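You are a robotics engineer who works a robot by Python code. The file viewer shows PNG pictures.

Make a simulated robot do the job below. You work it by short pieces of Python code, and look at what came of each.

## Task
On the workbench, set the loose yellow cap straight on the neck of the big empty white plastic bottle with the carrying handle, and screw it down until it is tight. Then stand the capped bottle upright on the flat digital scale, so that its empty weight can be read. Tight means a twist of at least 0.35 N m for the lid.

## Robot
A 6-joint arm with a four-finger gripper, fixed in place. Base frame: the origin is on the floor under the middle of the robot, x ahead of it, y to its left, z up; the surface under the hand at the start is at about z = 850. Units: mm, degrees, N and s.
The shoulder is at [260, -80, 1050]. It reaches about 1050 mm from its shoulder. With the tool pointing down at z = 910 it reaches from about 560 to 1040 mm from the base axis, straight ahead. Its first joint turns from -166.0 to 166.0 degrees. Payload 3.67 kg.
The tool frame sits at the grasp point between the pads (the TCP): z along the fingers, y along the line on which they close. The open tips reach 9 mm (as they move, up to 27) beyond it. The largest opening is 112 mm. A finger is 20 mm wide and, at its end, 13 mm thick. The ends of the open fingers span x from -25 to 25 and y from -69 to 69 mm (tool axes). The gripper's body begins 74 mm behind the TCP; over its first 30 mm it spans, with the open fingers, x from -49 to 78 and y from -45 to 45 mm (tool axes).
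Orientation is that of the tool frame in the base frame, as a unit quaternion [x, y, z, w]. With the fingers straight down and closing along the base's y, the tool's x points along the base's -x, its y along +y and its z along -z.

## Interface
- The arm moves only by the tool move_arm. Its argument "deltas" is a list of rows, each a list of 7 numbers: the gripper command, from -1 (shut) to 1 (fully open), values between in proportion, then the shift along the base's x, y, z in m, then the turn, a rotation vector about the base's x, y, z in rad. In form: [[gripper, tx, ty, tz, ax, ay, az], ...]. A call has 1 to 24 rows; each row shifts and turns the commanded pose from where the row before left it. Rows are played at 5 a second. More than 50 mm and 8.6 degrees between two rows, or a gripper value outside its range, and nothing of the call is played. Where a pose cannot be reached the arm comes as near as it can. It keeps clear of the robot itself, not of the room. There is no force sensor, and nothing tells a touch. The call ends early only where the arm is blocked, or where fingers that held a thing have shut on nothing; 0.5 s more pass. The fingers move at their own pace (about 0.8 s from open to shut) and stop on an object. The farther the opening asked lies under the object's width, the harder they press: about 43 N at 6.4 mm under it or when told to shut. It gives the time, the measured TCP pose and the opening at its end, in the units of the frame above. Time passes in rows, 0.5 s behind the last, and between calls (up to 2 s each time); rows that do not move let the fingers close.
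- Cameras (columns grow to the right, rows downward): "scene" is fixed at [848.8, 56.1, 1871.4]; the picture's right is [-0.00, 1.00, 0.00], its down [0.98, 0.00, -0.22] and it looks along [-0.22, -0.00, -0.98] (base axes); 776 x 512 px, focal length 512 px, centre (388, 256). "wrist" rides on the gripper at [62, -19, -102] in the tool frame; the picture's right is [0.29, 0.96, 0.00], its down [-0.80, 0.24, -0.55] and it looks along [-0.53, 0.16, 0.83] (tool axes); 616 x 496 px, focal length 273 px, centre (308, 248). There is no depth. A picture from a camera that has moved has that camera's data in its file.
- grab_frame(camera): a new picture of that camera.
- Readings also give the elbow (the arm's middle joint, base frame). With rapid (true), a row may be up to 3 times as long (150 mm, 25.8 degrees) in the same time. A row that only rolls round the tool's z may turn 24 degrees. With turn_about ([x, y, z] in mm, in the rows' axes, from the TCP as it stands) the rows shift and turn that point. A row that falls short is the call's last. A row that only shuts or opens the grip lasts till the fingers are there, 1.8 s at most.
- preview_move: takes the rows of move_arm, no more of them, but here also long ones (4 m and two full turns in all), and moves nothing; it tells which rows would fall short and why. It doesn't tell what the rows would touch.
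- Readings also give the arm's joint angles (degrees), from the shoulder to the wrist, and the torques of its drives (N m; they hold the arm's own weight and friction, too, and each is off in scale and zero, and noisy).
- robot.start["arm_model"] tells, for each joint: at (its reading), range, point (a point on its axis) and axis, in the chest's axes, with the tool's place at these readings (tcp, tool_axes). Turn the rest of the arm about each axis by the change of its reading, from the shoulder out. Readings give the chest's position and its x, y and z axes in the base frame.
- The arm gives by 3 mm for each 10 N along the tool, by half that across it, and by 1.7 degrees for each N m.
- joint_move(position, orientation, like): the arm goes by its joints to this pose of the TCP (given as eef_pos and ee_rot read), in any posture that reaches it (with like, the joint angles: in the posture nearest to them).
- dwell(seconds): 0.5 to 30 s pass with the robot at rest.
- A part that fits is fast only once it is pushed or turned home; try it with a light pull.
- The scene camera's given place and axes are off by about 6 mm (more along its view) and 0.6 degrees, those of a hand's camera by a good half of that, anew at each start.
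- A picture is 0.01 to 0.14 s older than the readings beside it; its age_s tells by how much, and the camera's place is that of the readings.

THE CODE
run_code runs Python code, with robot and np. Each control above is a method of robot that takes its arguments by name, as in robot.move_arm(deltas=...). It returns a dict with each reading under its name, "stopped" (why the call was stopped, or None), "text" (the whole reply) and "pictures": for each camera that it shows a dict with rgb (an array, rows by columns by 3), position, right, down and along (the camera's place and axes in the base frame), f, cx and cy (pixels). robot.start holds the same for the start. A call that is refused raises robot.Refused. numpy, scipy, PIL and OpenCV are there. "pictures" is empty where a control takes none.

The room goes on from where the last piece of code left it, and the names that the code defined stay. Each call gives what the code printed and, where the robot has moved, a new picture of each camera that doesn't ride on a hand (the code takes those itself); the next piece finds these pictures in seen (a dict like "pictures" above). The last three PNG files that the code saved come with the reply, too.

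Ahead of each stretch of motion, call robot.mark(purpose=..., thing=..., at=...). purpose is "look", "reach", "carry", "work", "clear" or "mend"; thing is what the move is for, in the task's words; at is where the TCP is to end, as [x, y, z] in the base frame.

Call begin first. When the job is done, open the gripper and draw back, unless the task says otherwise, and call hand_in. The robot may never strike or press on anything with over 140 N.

Request:
begin()

```text
The code runs in /workdir/runs/start0.
t: 0.0
eef_pos: [538.1, 181.6, 1339.4]
ee_rot: [0.001, 1.0, 0.0, 0.0]
opening: 112.1
joint angles: [-53.8, -4.1, 0.0, 84.7, -0.1, 99.3, 53.8]
joint torques: [0.34, -10.98, 0.04, -12.52, -1.22, 0.0, -0.03]
elbow: [264.3, -70.2, 1476.8]
chest position: [260.7, -0.2, 1049.1]
chest axes: [[1.0, 0.0004, -0.0012], [-0.0004, 1.0, -0.0001], [0.0012, 0.0001, 1.0]]
at 0 s; pictures: scene
```

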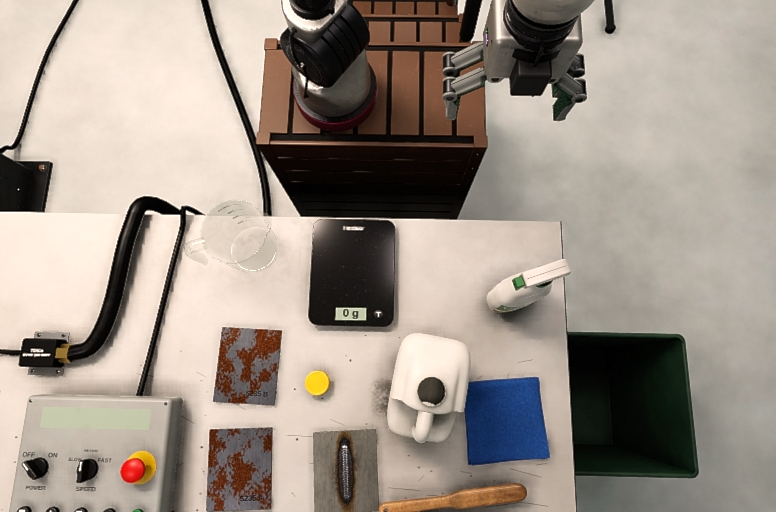

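```python
from PIL import Image
import json
s=robot.start
for k,v in s.items():
    if k!='pictures': print(k,v)
p=s['pictures']['scene']
print({k:v for k,v in p.items() if k!='rgb'})
Image.fromarray(p['rgb']).crop((280,190,580,512)).resize((1200,1288),Image.LANCZOS).save('a.png')
w=robot.grab_frame(camera='wrist')
pw=w['pictures']['wrist']
print({k:v for k,v in pw.items() if k!='rgb'})
Image.fromarray(pw['rgb']).resize((1232,992),Image.LANCZOS).save('b.png')
```

```text
stopped None
text t: 0.0
eef_pos: [538.1, 181.6, 1339.4]
ee_rot: [0.001, 1.0, 0.0, 0.0]
opening: 112.1
joint angles: [-53.8, -4.1, 0.0, 84.7, -0.1, 99.3, 53.8]
joint torques: [0.34, -10.98, 0.04, -12.52, -1.22, 0.0, -0.03]
elbow: [264.3, -70.2, 1476.8]
chest position: [260.7, -0.2, 1049.1]
chest axes: [[1.0, 0.0004, -0.0012], [-0.0004, 1.0, -0.0001], [0.0012, 0.0001, 1.0]]
t 0.0
eef_pos [538.1, 181.6, 1339.4]
ee_rot [0.001, 1.0, 0.0, 0.0]
opening 112.1
joint angles [-53.8, -4.1, 0.0, 84.7, -0.1, 99.3, 53.8]
joint torques [0.34, -10.98, 0.04, -12.52, -1.22, 0.0, -0.03]
elbow [264.3, -70.2, 1476.8]
chest position [260.7, -0.2, 1049.1]
chest axes [[1.0, 0.0004, -0.0012], [-0.0004, 1.0, -0.0001], [0.0012, 0.0001, 1.0]]
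arm_model {'at': [-53.8, -4.13, 0.0, 84.69, -0.06, 99.34, 53.77], 'range': [[-164.0, 164.0], [-84.0, 118.0], [0.0, 0.0], [2.0, 147.0], [-164.0, 164.0], [-115.0, 115.0], [-172.0, 172.0]], 'point': [[-1.1, -80.1, -148.9], [-1.3, -80.1, 1.1], [-6.9, -87.5, 127.9], [3.7, -72.6, 426.9], [69.9, 17.9, 486.2], [274.5, 180.6, 528.5], [274.7, 180.7, 458.5]], 'axis': [[0.0012, 0.0001, -1.0], [-0.8069, 0.5907, -0.0009], [0.0, 0.0, 0.0], [-0.8069, 0.5907, -0.0009], [0.5825, 0.796, 0.1649], [-0.8068, 0.5908, -0.002], [0.0032, 0.0009, -1.0]], 'slides': [False, False, False, False, False, False, False], 'tcp': [275.2, 180.8, 292.0], 'tool_axes': [[-1.0, -0.0002, -0.0032], [-0.0002, 1.0, 0.0009], [0.0032, 0.0009, -1.0]]}
{'position': array([ 848.8,   56.1, 1871.4]), 'right': array([-0.0013,  1.    ,  0.    ]), 'down': array([ 0.9761,  0.0012, -0.2173]), 'along': array([-2.173e-01, -3.000e-04, -9.761e-01]), 'f': 511.5, 'cx': 388.0, 'cy': 256.0, 'age_s': 0.076}
{'position': array([ 476.8,  163. , 1441.8]), 'right': array([-2.879e-01,  9.576e-01,  6.000e-04]), 'down': array([0.7967, 0.2391, 0.5551]), 'along': array([ 0.5314,  0.1604, -0.8317]), 'f': 273.1, 'cx': 308.0, 'cy': 248.0, 'age_s': 0.09}
at 0 s; pictures: a.png, b.png
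```

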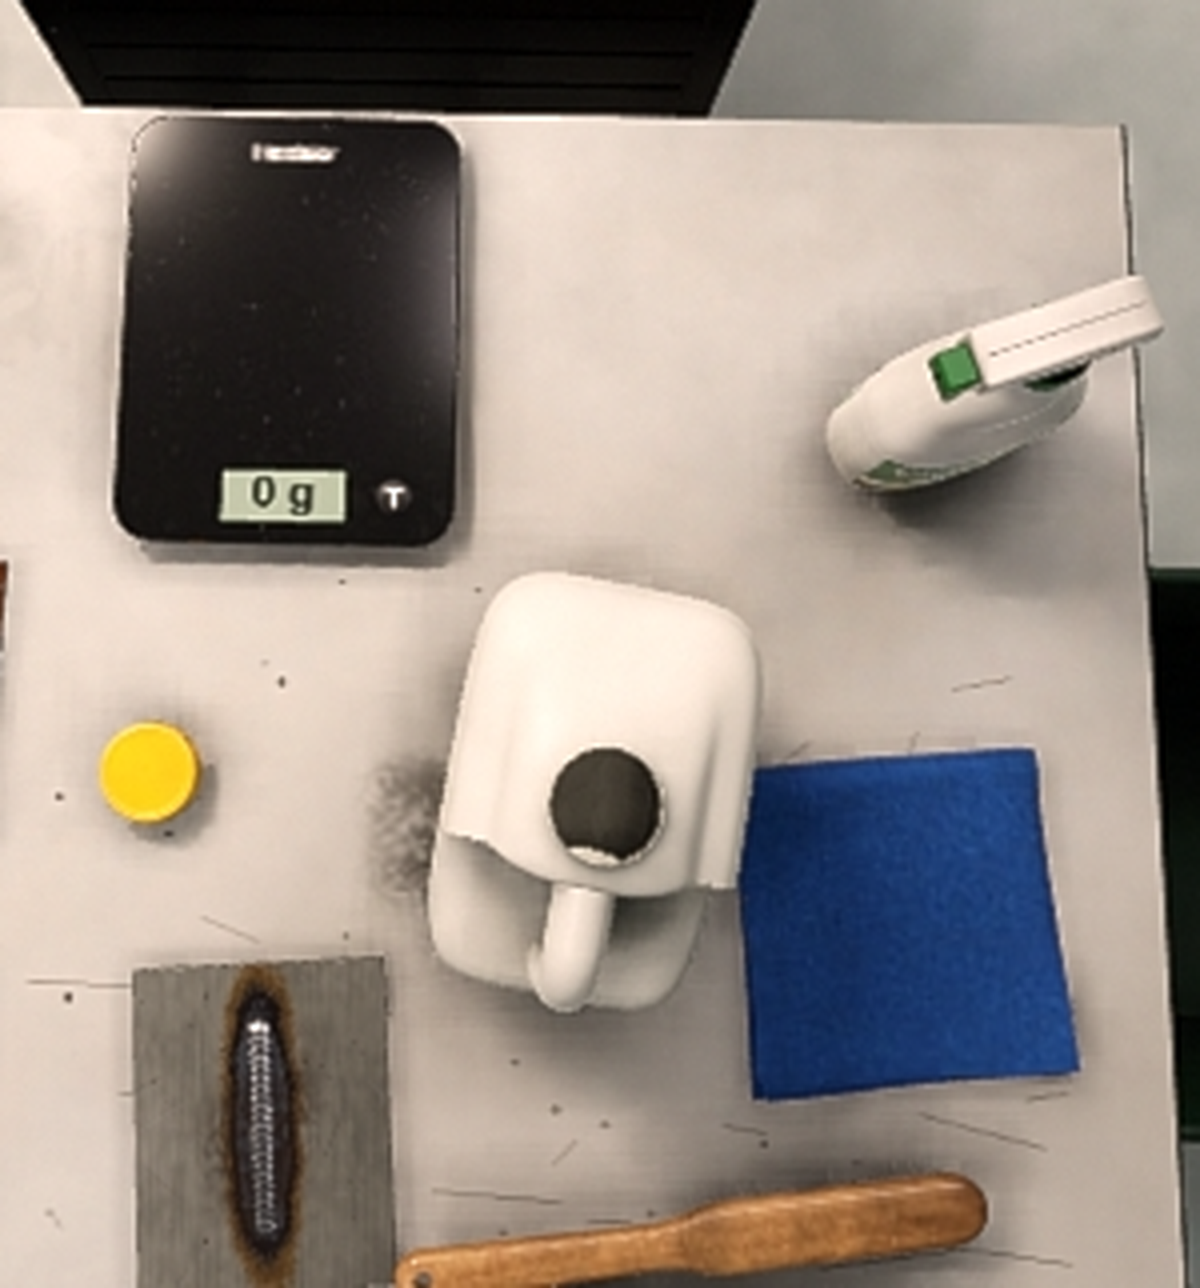

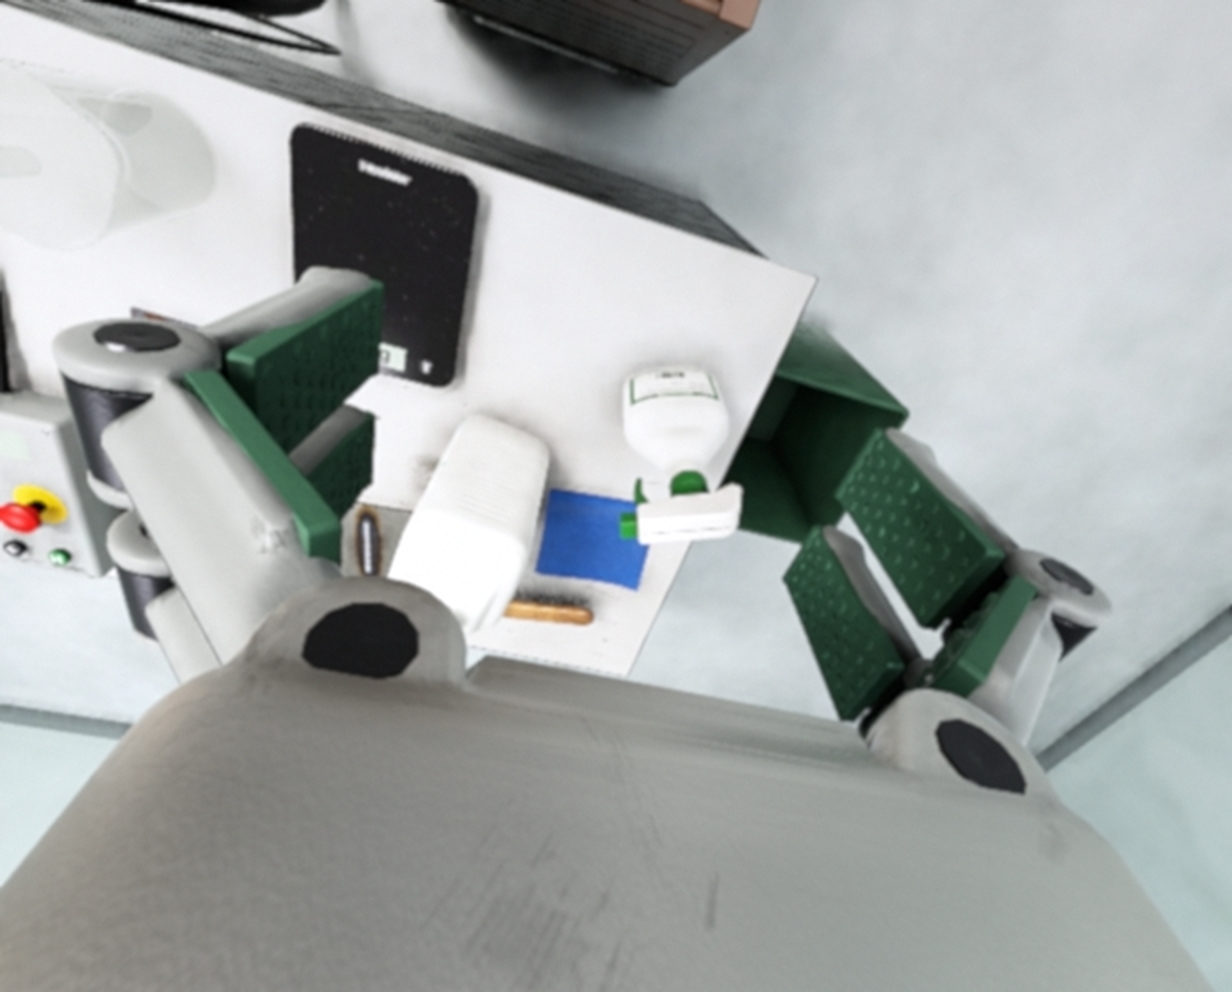

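```python
import cv2
from scipy.spatial.transform import Rotation as R
def ray(p,u,v):
    d=np.array(p['along'])+(u-p['cx'])/p['f']*np.array(p['right'])+(v-p['cy'])/p['f']*np.array(p['down'])
    return np.array(p['position'],float),d
def onz(p,u,v,z):
    o,d=ray(p,u,v); return o+d*(z-o[2])/d[2]
def proj(p,X):
    d=np.array(X,float)-p['position']
    return np.stack([p['cx']+p['f']*(d@p['right'])/(d@p['along']),p['cy']+p['f']*(d@p['down'])/(d@p['along'])],-1)
def tri(obs):
    A=np.zeros((3,3));b=np.zeros(3)
    for p,u,v in obs:
        o,d=ray(p,u,v);d=d/np.linalg.norm(d);M=np.eye(3)-np.outer(d,d);A+=M;b+=M@o
    X=np.linalg.solve(A,b)
    return X,[np.round(proj(p,X)-[u,v],1) for p,u,v in obs]
def crop(p,box,k,name,grid=0):
    im=Image.fromarray(p['rgb'] if isinstance(p,dict) else p).crop(box); im=im.resize((im.width*k,im.height*k),Image.BICUBIC)
    if grid:
        from PIL import ImageDraw
        d=ImageDraw.Draw(im)
        for x in range((box[0]//grid+1)*grid,box[2],grid):
            d.line([((x-box[0])*k,0),((x-box[0])*k,8)],fill='red'); d.text(((x-box[0])*k+2,8),str(x),fill='red')
        for y in range((box[1]//grid+1)*grid,box[3],grid):
            d.line([(0,(y-box[1])*k),(8,(y-box[1])*k)],fill='red'); d.text((10,(y-box[1])*k-5),str(y),fill='red')
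    im.save(name)
def avg(cam,n=6):
    ps=[robot.grab_frame(camera=cam)['pictures'][cam] for i in range(n)]
    q=dict(ps[-1]); q['rgb']=np.mean([x['rgb'].astype(float) for x in ps],0).round().astype(np.uint8); return q
S0=avg('scene'); W0=avg('wrist')
np.set_printoptions(precision=2,suppress=True)
print('cap',onz(S0,317.5,383.2,870))
for z in (1080,1100,1120,1140): print('neck',onz(S0,432,391.5,z))
print('table corner',tri([(S0,561,221.5),(W0,408.5,139)]))
print('T',tri([(S0,378.5,314),(W0,213,183.5)]))
print('logo',tri([(S0,354,228),(W0,192.5,86.5)]))
print('cloth',tri([(S0,550,457.5),(W0,319,295)]),tri([(S0,468.5,465),(W0,268,285.5)]))
print('estop',tri([(S0,133,469),(W0,9,258)]))
crop(S0,(370,320,490,460),9,'a.png',10)
crop(S0,(295,360,345,410),16,'c.png',10)
crop(W0,(170,190,330,340),7,'b.png',10)
print(robot.grab_frame(camera='scene')['text'])
```

```text
cap [873.7  -77.89 870.  ]
neck [ 880.32  121.97 1080.  ]
neck [ 879.52  120.31 1100.  ]
neck [ 878.72  118.64 1120.  ]
neck [ 877.93  116.98 1140.  ]
table corner (array([539.88, 418.07, 818.65]), [array([-3.7,  0.7]), array([3.5, 0.9])])
T (array([740.52,  32.53, 872.81]), [array([-2.5, -1. ]), array([2.2, 1.4])])
logo (array([567.57, -17.74, 881.78]), [array([-2.6, -1.7]), array([3.1, 2.8])])
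cloth (array([1010.09,  360.15,  844.74]), [array([-1.3, -0. ]), array([0.7, 0.3])]) (array([1024.85,  207.38,  836.02]), [array([-1. , -0.1]), array([0.6, 0.3])])
estop (array([1014.15, -377.06,  943.46]), [array([0.2, 0.1]), array([-0.3, -0. ])])
taken
at 0 s; pictures: a.png, c.png, b.png
```

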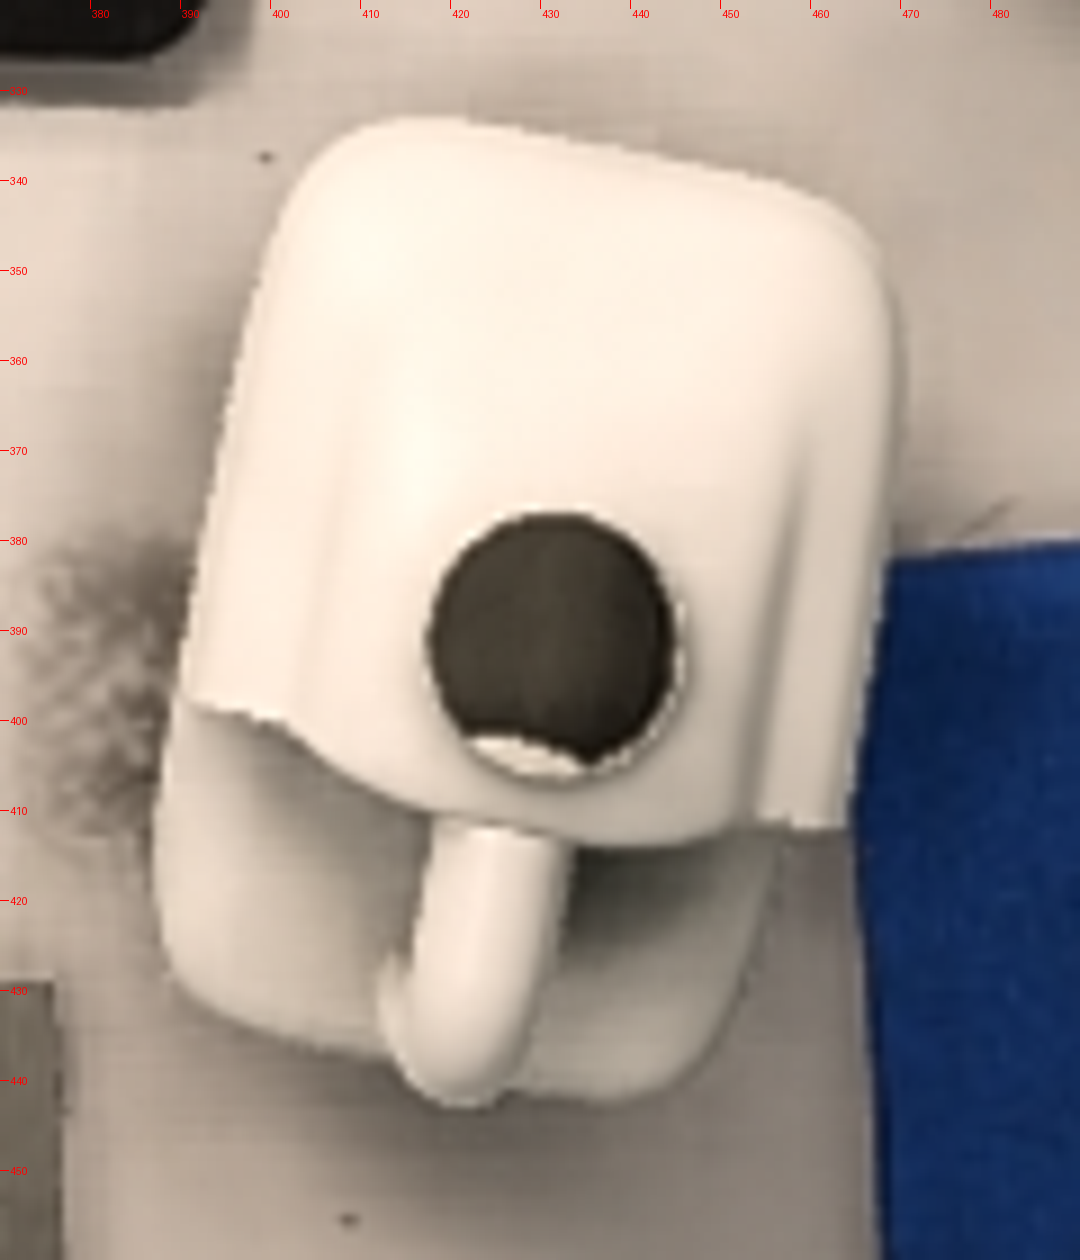

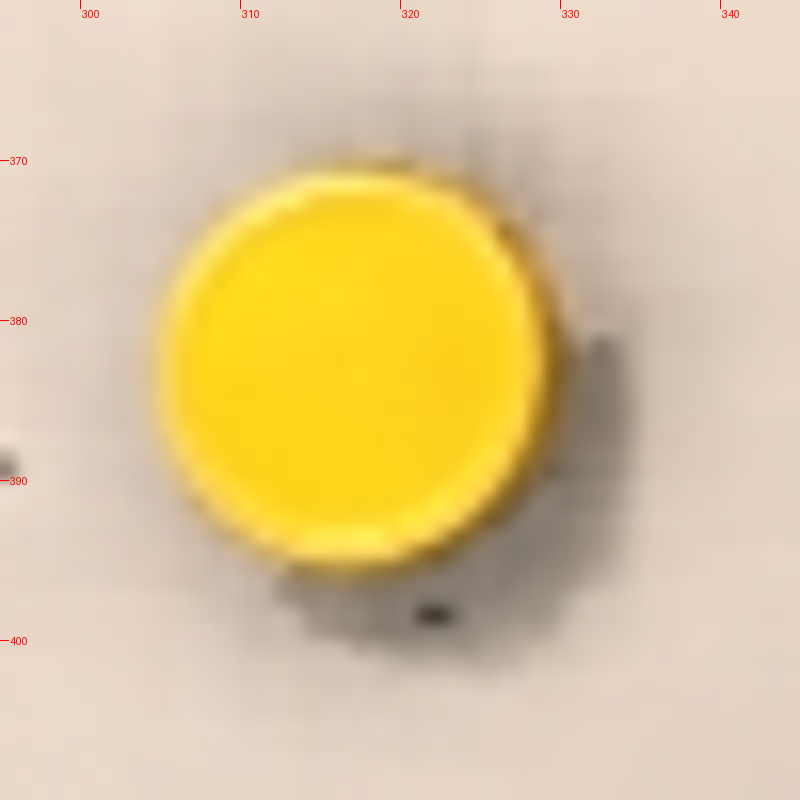

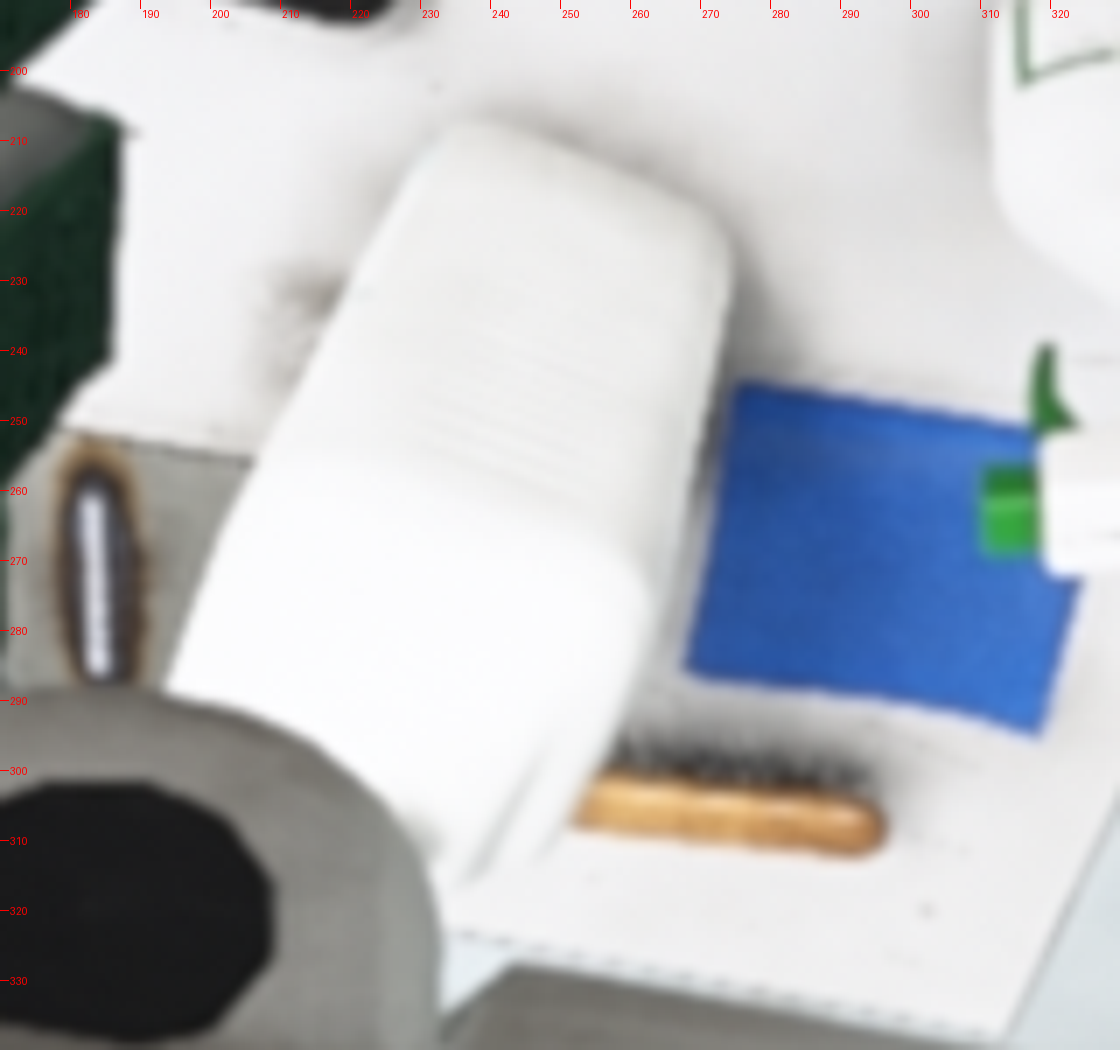

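```python
R0=R.from_quat([0,1,0,0])
def Ry(yaw): return R.from_euler('z',yaw,degrees=True)*R0
Rs=R.from_quat(s['ee_rot']); 
camT=Rs.inv().apply(W0['position']-np.array(s['eef_pos']))
camA=Rs.inv().apply(np.array([W0['right'],W0['down'],W0['along']]))
print(camT,camA)
def camat(pos,yaw):
    r=Ry(yaw);a=r.apply(camA)
    return dict(position=np.array(pos)+r.apply(camT),right=a[0],down=a[1],along=a[2],f=273.1,cx=308,cy=248)
for pos,yaw in [((800,0,1270),50),((810,-10,1260),55),((820,-20,1250),60),((820,0,1250),60),((870,-75,1060),90),((874,-78,960),100),((874,-78,930),100)]:
    c=camat(pos,yaw); print(pos,yaw,proj(c,[878,117,1140]),proj(c,[874,-78,870]),proj(c,[740,30,875]))
import inspect
print([m for m in dir(robot) if not m.startswith('_')])
```

```text
[  61.26  -18.72 -102.4 ] [[ 0.29  0.96 -0.  ]
 [-0.8   0.24 -0.56]
 [-0.53  0.16  0.83]]
(800, 0, 1270) 50 [285.04 283.11] [245.18  82.11] [348.42 115.21]
(810, -10, 1260) 55 [285.17 291.66] [254.63  80.87] [355.85 124.29]
(820, -20, 1250) 60 [284.49 301.34] [264.34  81.55] [362.15 134.77]
(820, 0, 1250) 60 [279.2  287.73] [260.06  66.05] [360.66 121.9 ]
(870, -75, 1060) 90 [196.63 586.24] [305.07 137.01] [381.05 254.72]
(874, -78, 960) 100 [ -67.26 1231.55] [308.07 173.27] [377.44 326.16]
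(874, -78, 930) 100 [-292.31 1931.09] [308.11 189.  ] [384.3  351.79]
['Refused', 'start']
at 0 s; pictures: none, as the robot has not moved
```

```python
from scipy.interpolate import PchipInterpolator
cmd=dict(pos=np.array(s['eef_pos'],float),yaw=0.0,op=112.0)
def g(op): return float(np.clip(op/56.0-1,-1,1))
def plan(wps,vmax=42,wmax=8.0,ease=True,nmin=1):
    # wps: list of (x,y,z,yaw,opening)
    P=np.array([[*cmd['pos'],cmd['yaw'],cmd['op']]]+[list(w) for w in wps],float)
    d=np.maximum(np.maximum(np.linalg.norm(np.diff(P[:,:3],axis=0),axis=1)/vmax,np.abs(np.diff(P[:,3]))/wmax),1e-3)
    T=np.r_[0,np.cumsum(d)]; f=PchipInterpolator(T,P)
    n=max(nmin,int(np.ceil(T[-1])))
    while True:
        w=np.ones(n)
        if ease and n>=3: w[0]=.55; w[-1]=.4
        if ease and n>=6: w[-2]=.8
        t=np.r_[0,np.cumsum(w)]/w.sum()*T[-1]; Q=f(t); D=np.diff(Q,axis=0)
        if np.linalg.norm(D[:,:3],axis=1).max()<=min(49,vmax*1.15) and np.abs(D[:,3]).max()<=wmax*1.06: break
        n+=1
    rows=[[g(Q[i+1,4]),*(D[i,:3]/1000).tolist(),0.0,0.0,float(np.radians(D[i,3]))] for i in range(n)]
    return rows,Q
log=[]
def yawof(r):
    e=(R.from_quat(r['ee_rot'])*R0.inv()); m=e.as_matrix()
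    return np.degrees(np.arctan2(m[1,0],m[0,0])),np.degrees(m[:2,2])
def show(r):
    print('t',r['t'],'pos',r['eef_pos'],'yaw/tilt',yawof(r),'op',r['opening'],'stopped',r['stopped']); print('  q',r['joint angles'],'tau',r['joint torques'])
def go(wps,**k):
    rows,Q=plan(wps,**k)
    r=robot.move_arm(deltas=rows)
    cmd.update(pos=Q[-1,:3].copy(),yaw=Q[-1,3],op=Q[-1,4]); log.append((dict(cmd),r))
    print(len(rows),'rows; cmd',Q[-1]); show(r); return r
rows,Q=plan([(820,-15,1255,60,112)])
print(robot.preview_move(deltas=rows+[[1,.054,-.063,-.375,0,0,np.radians(60)],[1,0,0,.32,0,0,np.radians(40)],[1,0,.195,0,0,0,np.radians(25)],[1,0,0,-.05,0,0,0],[1,0,0,0,0,0,np.radians(-330)]])['text'])
robot.mark(purpose='reach',thing='loose yellow cap',at=[874,-78,880])
r=go([(820,-15,1255,60,112)])
print(r['text'], r['pictures'].keys())
W1=avg('wrist'); r1=r
crop(W1,(0,0,616,496),2,'b.png',50)
```

```text
every row is in reach
9 rows; cmd [ 820.  -15. 1255.   60.  112.]
t 3.0 pos [819.5, -15.3, 1255.5] yaw/tilt (np.float64(60.10044810683537), array([ 0.11, -0.2 ])) op 112.1 stopped None
  q [-13.6, 20.0, 0.0, 67.0, 0.2, 92.9, -46.5] tau [-0.03, -23.2, 0.07, -13.28, -1.26, 0.06, 0.03]
t: 3.0
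eef_pos: [819.5, -15.3, 1255.5]
ee_rot: [-0.501, 0.866, 0.002, 0.0]
opening: 112.1
joint angles: [-13.6, 20.0, 0.0, 67.0, 0.2, 92.9, -46.5]
joint torques: [-0.03, -23.2, 0.07, -13.28, -1.26, 0.06, 0.03]
elbow: [434.7, -34.9, 1433.8]
joints allow a turn about the tool's z of: [210.0, -120.0]
chest position: [261.1, -0.6, 1049.0]
chest axes: [[1.0, -0.0001, -0.0016], [0.0001, 1.0, 0.0001], [0.0016, -0.0001, 1.0]] dict_keys([])
at 3 s; pictures: scene, b.png
```

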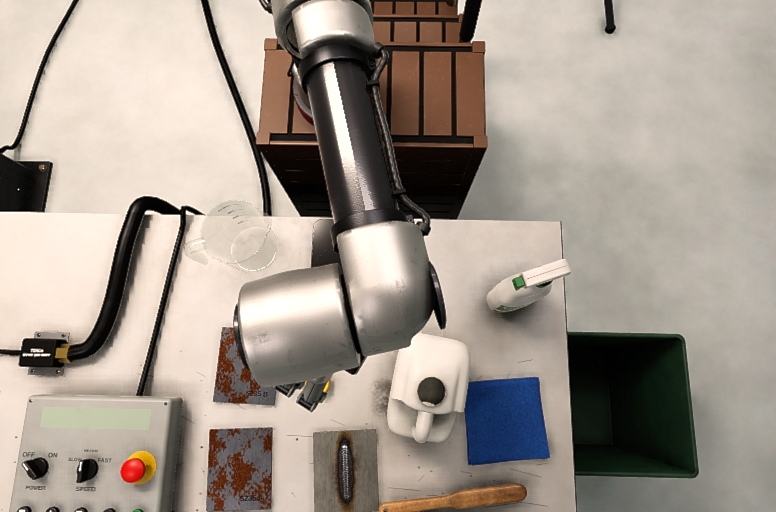

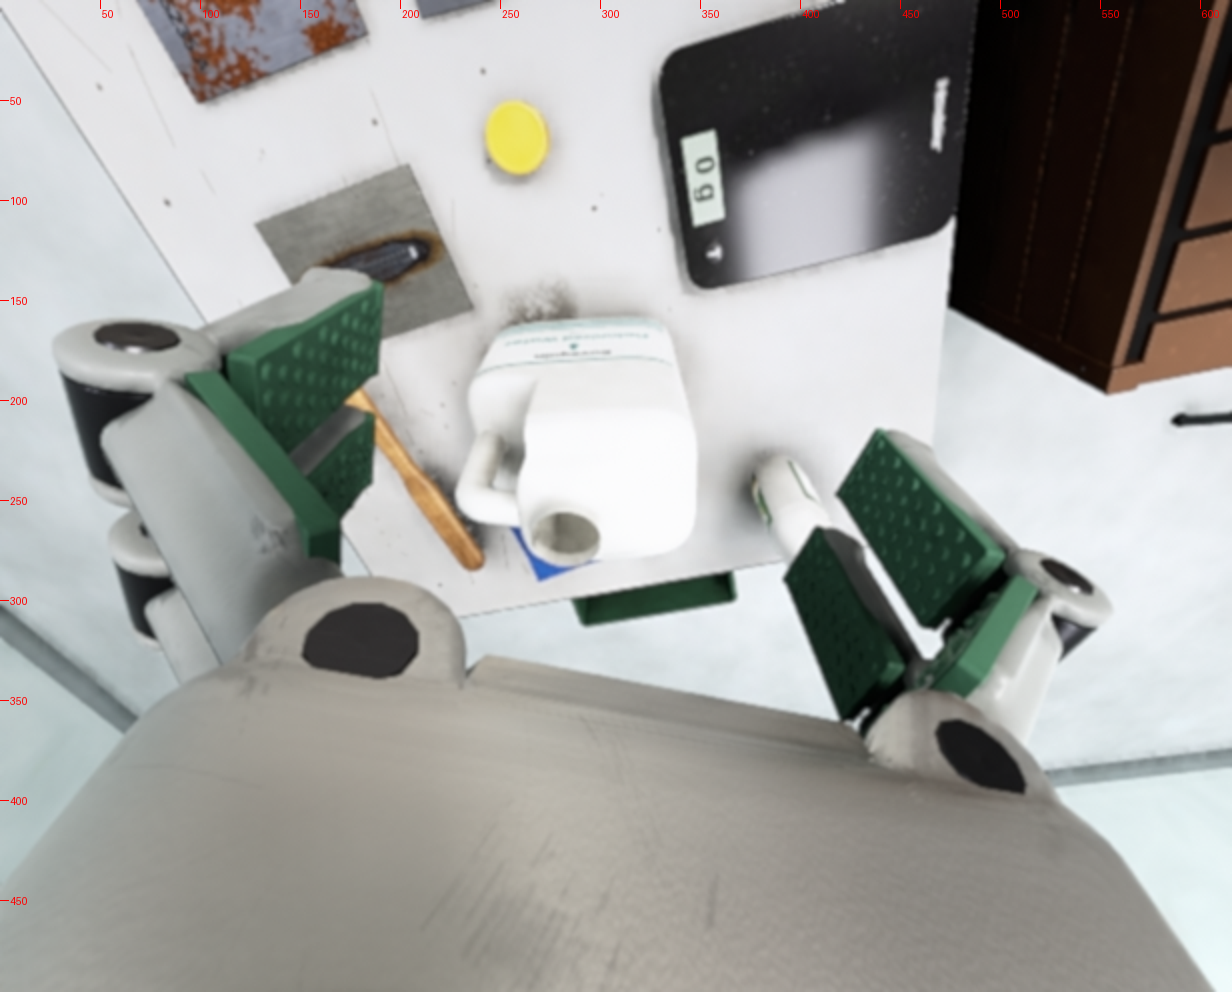

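```python
print('neck',tri([(S0,431.3,391.5),(W1,283,268)]))
print('cap',tri([(S0,317.2,383.2),(W1,258.5,68.5)]))
print('T',tri([(S0,378.5,314),(W1,357,126)]))
print('dot',tri([(S0,350.4,360.3),(W1,297.2,104.2)]),tri([(S0,294.8,389.1),(W1,241.7,35.6)]),tri([(S0,297,439.3),(W1,187.4,61)]))
crop(W1,(220,150,360,300),8,'a.png',10)
crop(W1,(220,20,320,120),10,'b.png',10)
crop(S0,(200,300,400,512),6,'c.png',10)
```

```text
neck (array([ 880.35,  120.09, 1088.5 ]), [array([-0.1,  0.3]), array([0.3, 0. ])])
cap (array([878.04, -88.32, 823.25]), [array([-1.9,  1.6]), array([2.5, 1.9])])
T (array([734.08,  36.02, 803.32]), [array([-0.1, -0.5]), array([-0.5,  0.2])])
dot (array([831.97, -22.87, 790.51]), [array([-0.5,  1.2]), array([1.4, 0.3])]) (array([ 888.35, -132.02,  834.11]), [array([-2.7,  1.3]), array([2.7, 3.6])]) (array([ 979.25, -120.94,  848.09]), [array([-2.4,  0.9]), array([2.3, 3. ])])
at 3 s; pictures: a.png, b.png, c.png
```

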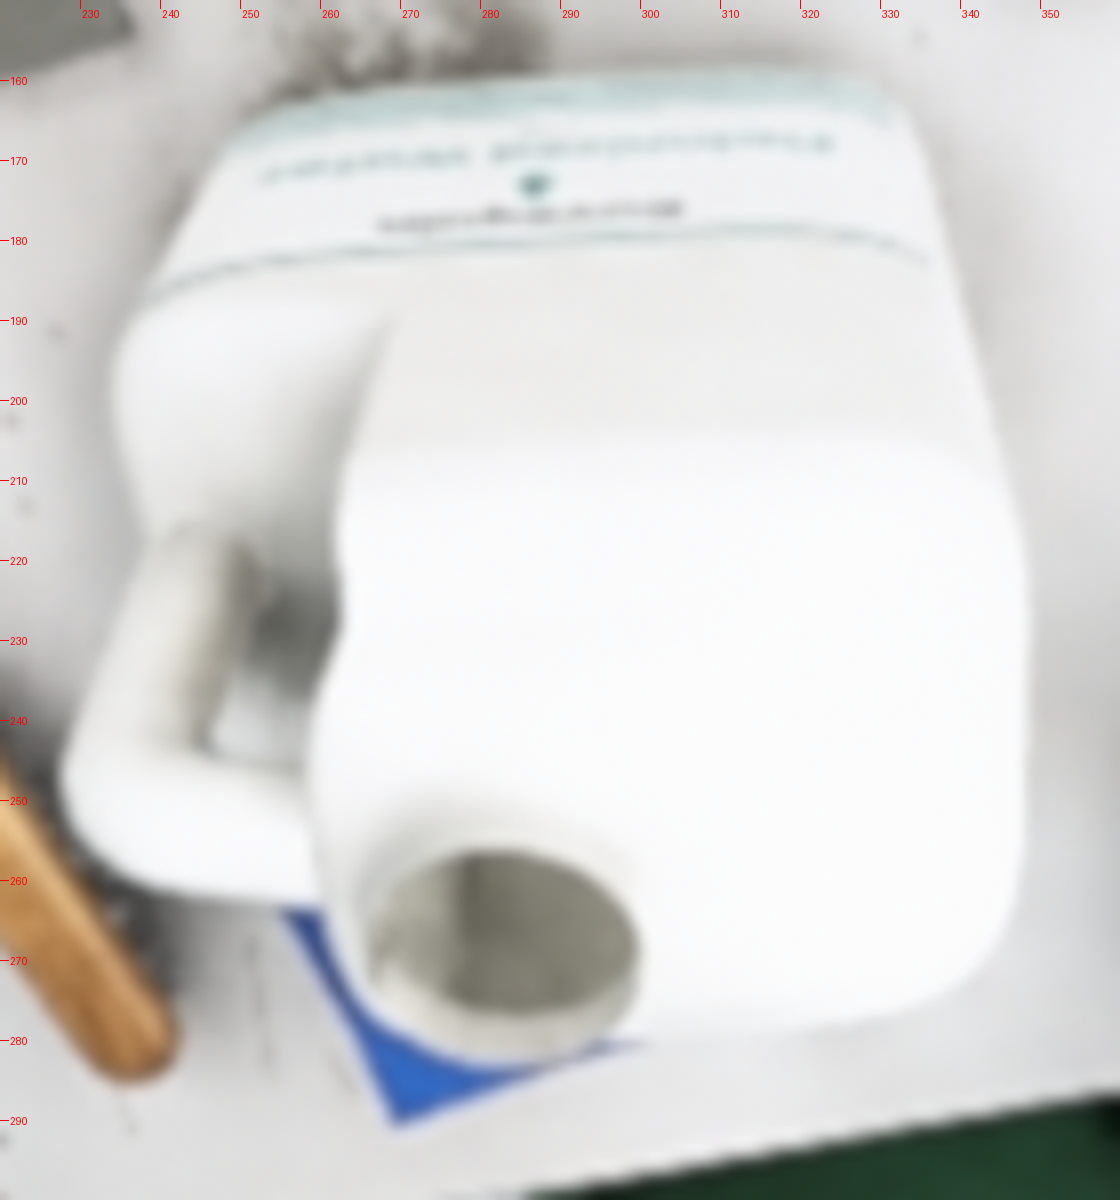

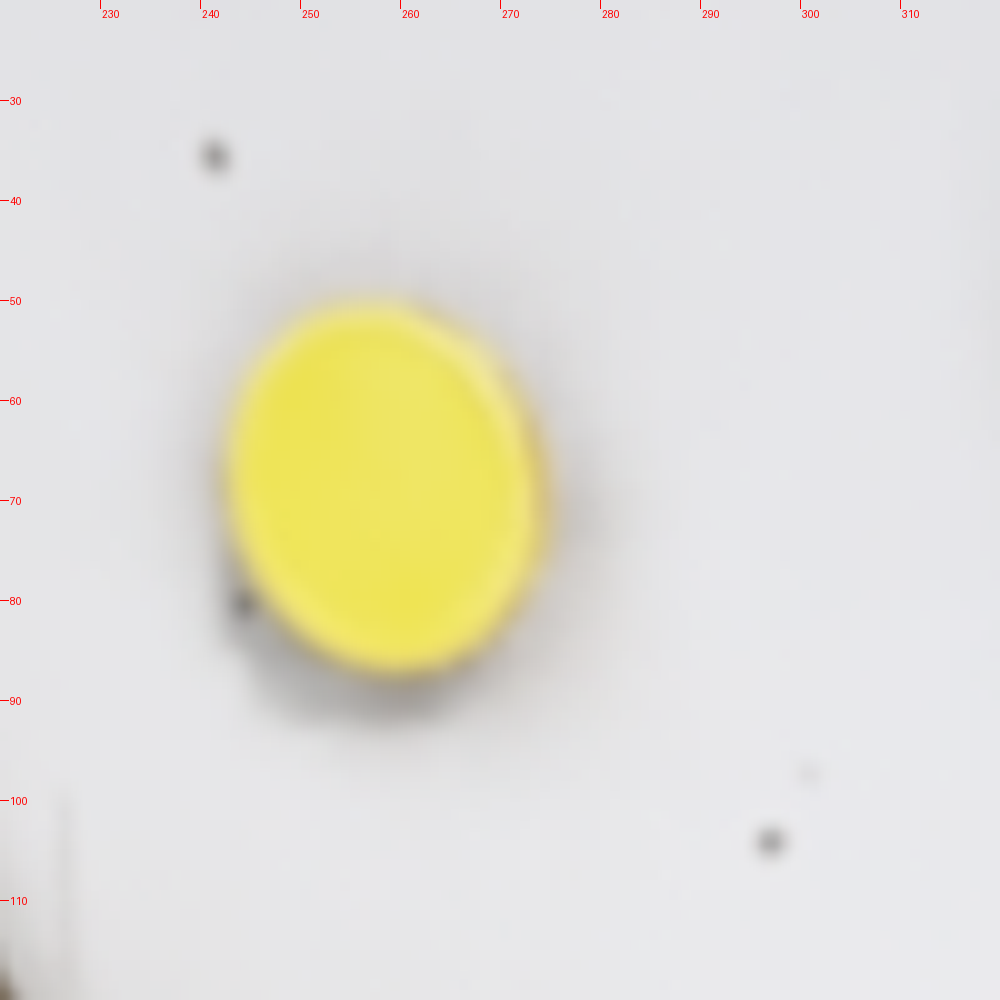

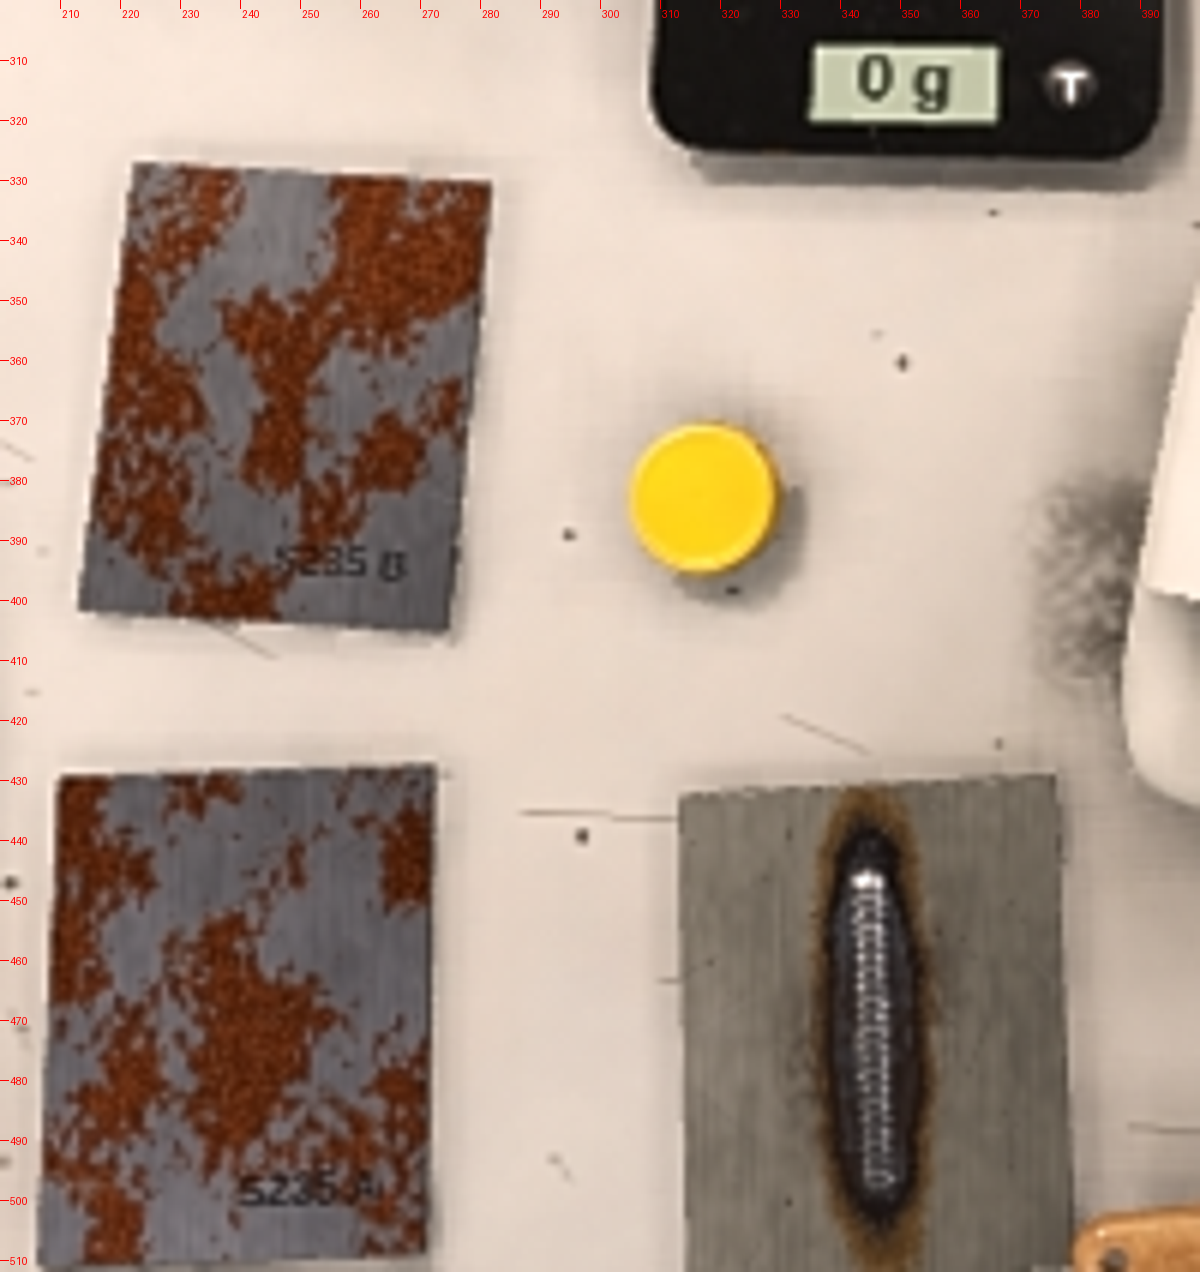

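```python
print(onz(W1,258.3,68.6,868))
r=go([(850,-60,1160,82,104),(865,-76,1040,104,95)])
W2=avg('wrist'); r2=r
crop(W2,(0,0,616,496),2,'b.png',50)
```

```text
[875.1  -90.66 868.  ]
7 rows; cmd [ 865.  -76. 1040.  104.   95.]
t 5.1 pos [862.8, -75.5, 1041.3] yaw/tilt (np.float64(104.21937427471403), array([ 0.27, -0.21])) op 95.0 stopped None
  q [-6.9, 29.0, 0.0, 85.7, 0.2, 65.4, -97.4] tau [0.11, -25.78, 0.06, -12.93, -1.13, 0.08, -0.02]
at 5 s; pictures: scene, b.png
```

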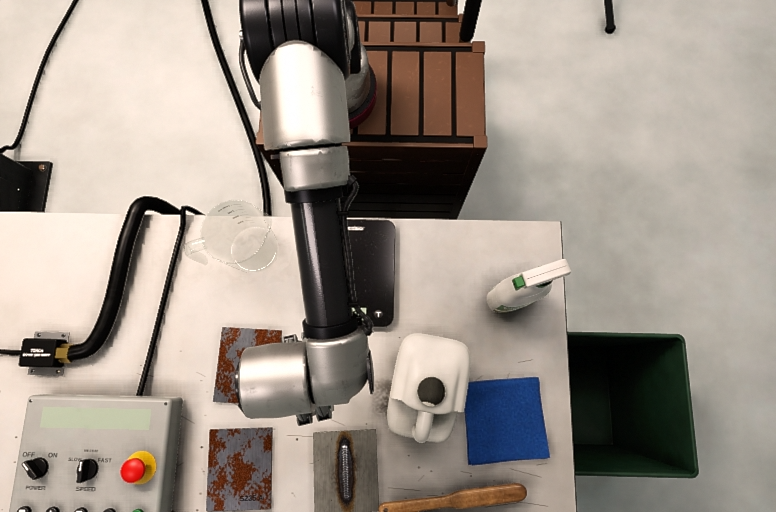

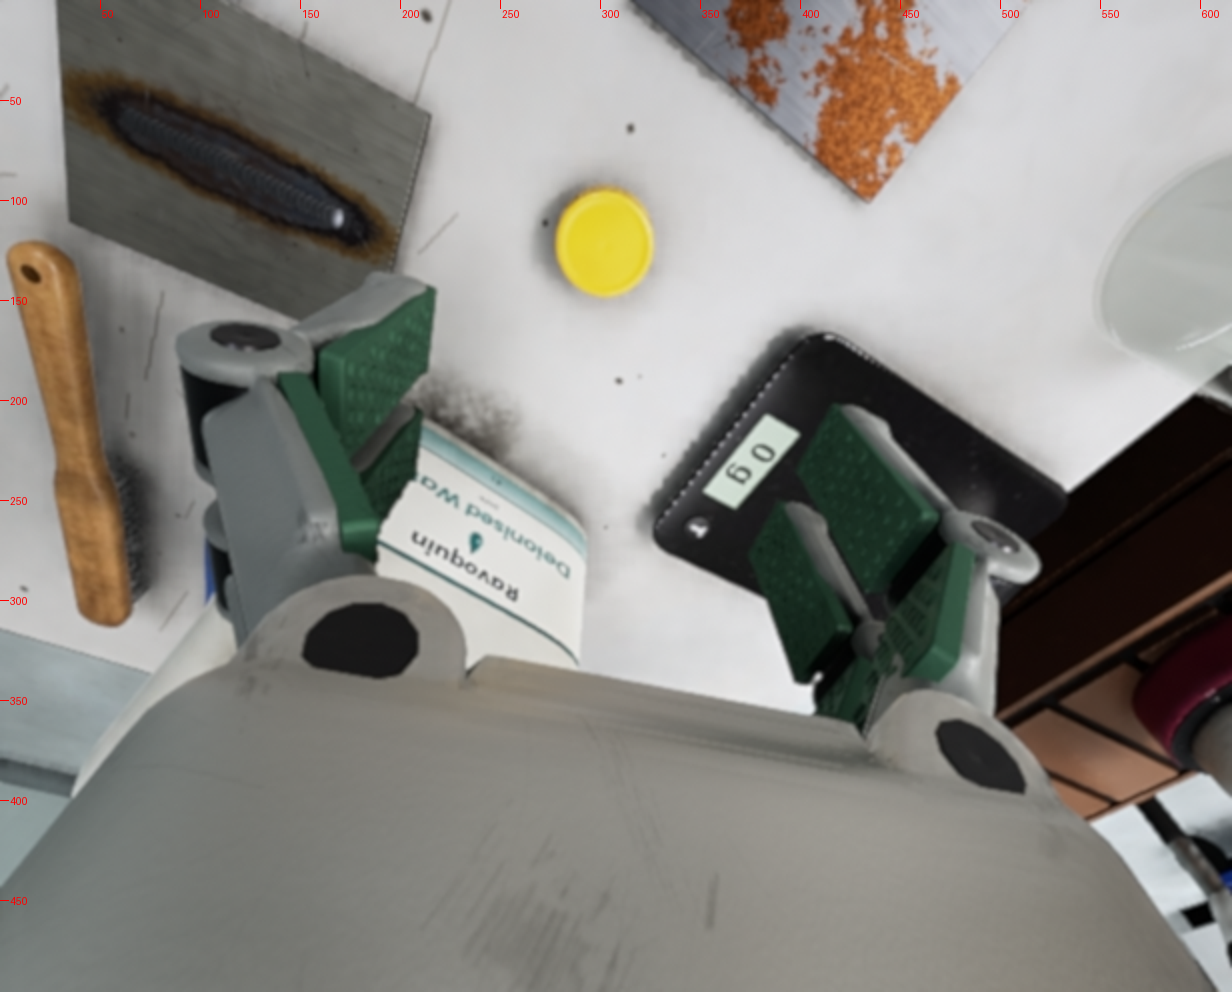

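```python
from scipy.optimize import least_squares
from scipy import ndimage as ndi
def dot(p,u,v,rad=4):
    gimg=p['rgb'].astype(float).mean(2)
    for it in range(3):
        i,j=int(v),int(u); a=gimg[max(0,i-rad):i+rad+1,j-rad:j+rad+1]
        yy,xx=np.mgrid[max(0,i-rad):i+rad+1,j-rad:j+rad+1]
        bg=np.median(np.r_[a[0],a[-1],a[:,0],a[:,-1]]); w=np.clip(bg-a,0,None); w=np.clip(w-0.35*w.max(),0,None)
        u,v=(w*xx).sum()/w.sum()+.5,(w*yy).sum()/w.sum()+.5
    return (round(u,2),round(v,2))
views={'S0':S0,'W0':W0,'W1':W1,'W2':W2}
pts={
 'dA':dict(S0=(350.4,360.5),W1=(297.1,104.2),W2=(309.5,190.5)),
 'dB':dict(S0=(294.9,389.2),W1=(241.5,35.6),W2=(315.3,64.2)),
 'dC':dict(S0=(297,439.3),W1=(187.3,61),W2=(213.3,8)),
 'dD':dict(S0=(322.1,398.4),W1=(244.3,80.4),W2=(272.7,111.3)),
 'dE':dict(S0=(365.5,335.4),W1=(329.5,114.5),W2=(332,227.5)),
 'dF':dict(S0=(399.4,337.3),W2=(303,263.3)),
}
for k,o in pts.items():
    for v in o: o[v]=dot(views[v],*o[v],rad=3 if v=='S0' else 4)
    print(k,o)
pts.update({
 'weld1':dict(S0=(313,432.3),W1=(204.5,82),W2=(215.3,57)),
 'weld2':dict(S0=(376,428.8),W1=(236.5,154)),
 'A1':dict(S0=(272.5,427.3),W1=(184,18)),
 'A2':dict(S0=(270.8,509),W1=(99.5,51.5)),
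 'B1':dict(S0=(282,330.3),W2=(435,100.5)),
 'disp1':dict(S0=(335.5,307.3),W1=(357.5,64.5),W2=(399.7,217.5)),
 'disp2':dict(S0=(366.7,307.7),W1=(362.5,109),W2=(367.7,254.5),W0=(203.3,174.3)),
 'disp3':dict(S0=(366.3,320.7),W1=(346.5,113),W2=(351.7,245),W0=(202,186)),
 'disp4':dict(S0=(335,320.3),W1=(340.5,69),W2=(383.3,207)),
 'T':dict(S0=(378.5,314.2),W1=(357,126),W2=(349.3,263.7),W0=(213,183.5)),
 'logo':dict(S0=(354,228.3),W1=(469.7,57.5),W0=(192.5,86.5)),
 'cloth1':dict(S0=(550,457.5),W0=(318.8,295.2),W1=(269.3,290.7)),
 'cloth2':dict(S0=(468.5,465),W0=(267.8,285.8)),
 'dcorner':dict(S0=(561,221.5),W0=(408.5,139)),
 'estop':dict(S0=(133,469),W0=(9,258)),
 'cap':dict(S0=(316.9,383.1),W1=(258,68.6),W2=(302.5,121.5)),
 'neck':dict(S0=(431.6,391.8),W1=(283,269.3)),
})
def toolpose(p):
    A=np.array([p['right'],p['down'],p['along']]); Rm=R.from_matrix(A.T@np.linalg.inv(camA.T))
    return p['position']-Rm.apply(camT),Rm
camT=np.array([62,-19,-102.])
for n in ('W0','W1','W2'): t,Rm=toolpose(views[n]); print(n,t,Rm.as_quat())
TC=dict(position=camT,right=camA[0],down=camA[1],along=camA[2],f=273.1,cx=308,cy=248)
for X in [(25,-56,9),(5,-56,9),(-5,-56,9),(-25,-56,9),(25,56,9),(5,56,9),(-5,56,9),(-25,56,9)]: print(X,proj(TC,X))
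print(r1['eef_pos'],r2['eef_pos'])
crop(W1,(100,120,220,260),8,'a.png',10); crop(W1,(380,200,520,370),7,'b.png',10); crop(W2,(260,80,345,165),12,'c.png',10)
```

```text
dA {'S0': (np.float64(350.44), np.float64(360.53)), 'W1': (np.float64(297.14), np.float64(104.24)), 'W2': (np.float64(309.51), np.float64(190.5))}
dB {'S0': (np.float64(294.8), np.float64(389.26)), 'W1': (np.float64(241.55), np.float64(35.68)), 'W2': (np.float64(315.33), np.float64(64.2))}
dC {'S0': (np.float64(297.13), np.float64(439.32)), 'W1': (np.float64(187.42), np.float64(61.17)), 'W2': (np.float64(213.17), np.float64(8.05))}
dD {'S0': (np.float64(322.04), np.float64(398.39)), 'W1': (np.float64(245.25), np.float64(80.93)), 'W2': (np.float64(273.11), np.float64(111.57))}
dE {'S0': (np.float64(365.52), np.float64(335.5)), 'W1': (np.float64(340.35), np.float64(111.27)), 'W2': (np.float64(338.85), np.float64(233.56))}
dF {'S0': (np.float64(399.51), np.float64(337.5)), 'W2': (np.float64(301.96), np.float64(264.5))}
W0 [ 538.84  181.88 1339.8 ] [0. 1. 0. 0.]
W1 [ 817.59  -14.88 1256.4 ] [-0.5   0.87  0.   -0.  ]
W2 [ 863.96  -74.8  1042.67] [ 0.79 -0.61 -0.   -0.  ]
(25, -56, 9) [188.96 142.2 ]
(5, -56, 9) [186.23 189.13]
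(-5, -56, 9) [185.04 209.53]
(-25, -56, 9) [182.95 245.42]
(25, 56, 9) [442.23 216.96]
(5, 56, 9) [419.9  251.69]
(-5, 56, 9) [410.   267.08]
(-25, 56, 9) [392.3  294.61]
[819.5, -15.3, 1255.5] [862.8, -75.5, 1041.3]
at 5 s; pictures: a.png, b.png, c.png
```

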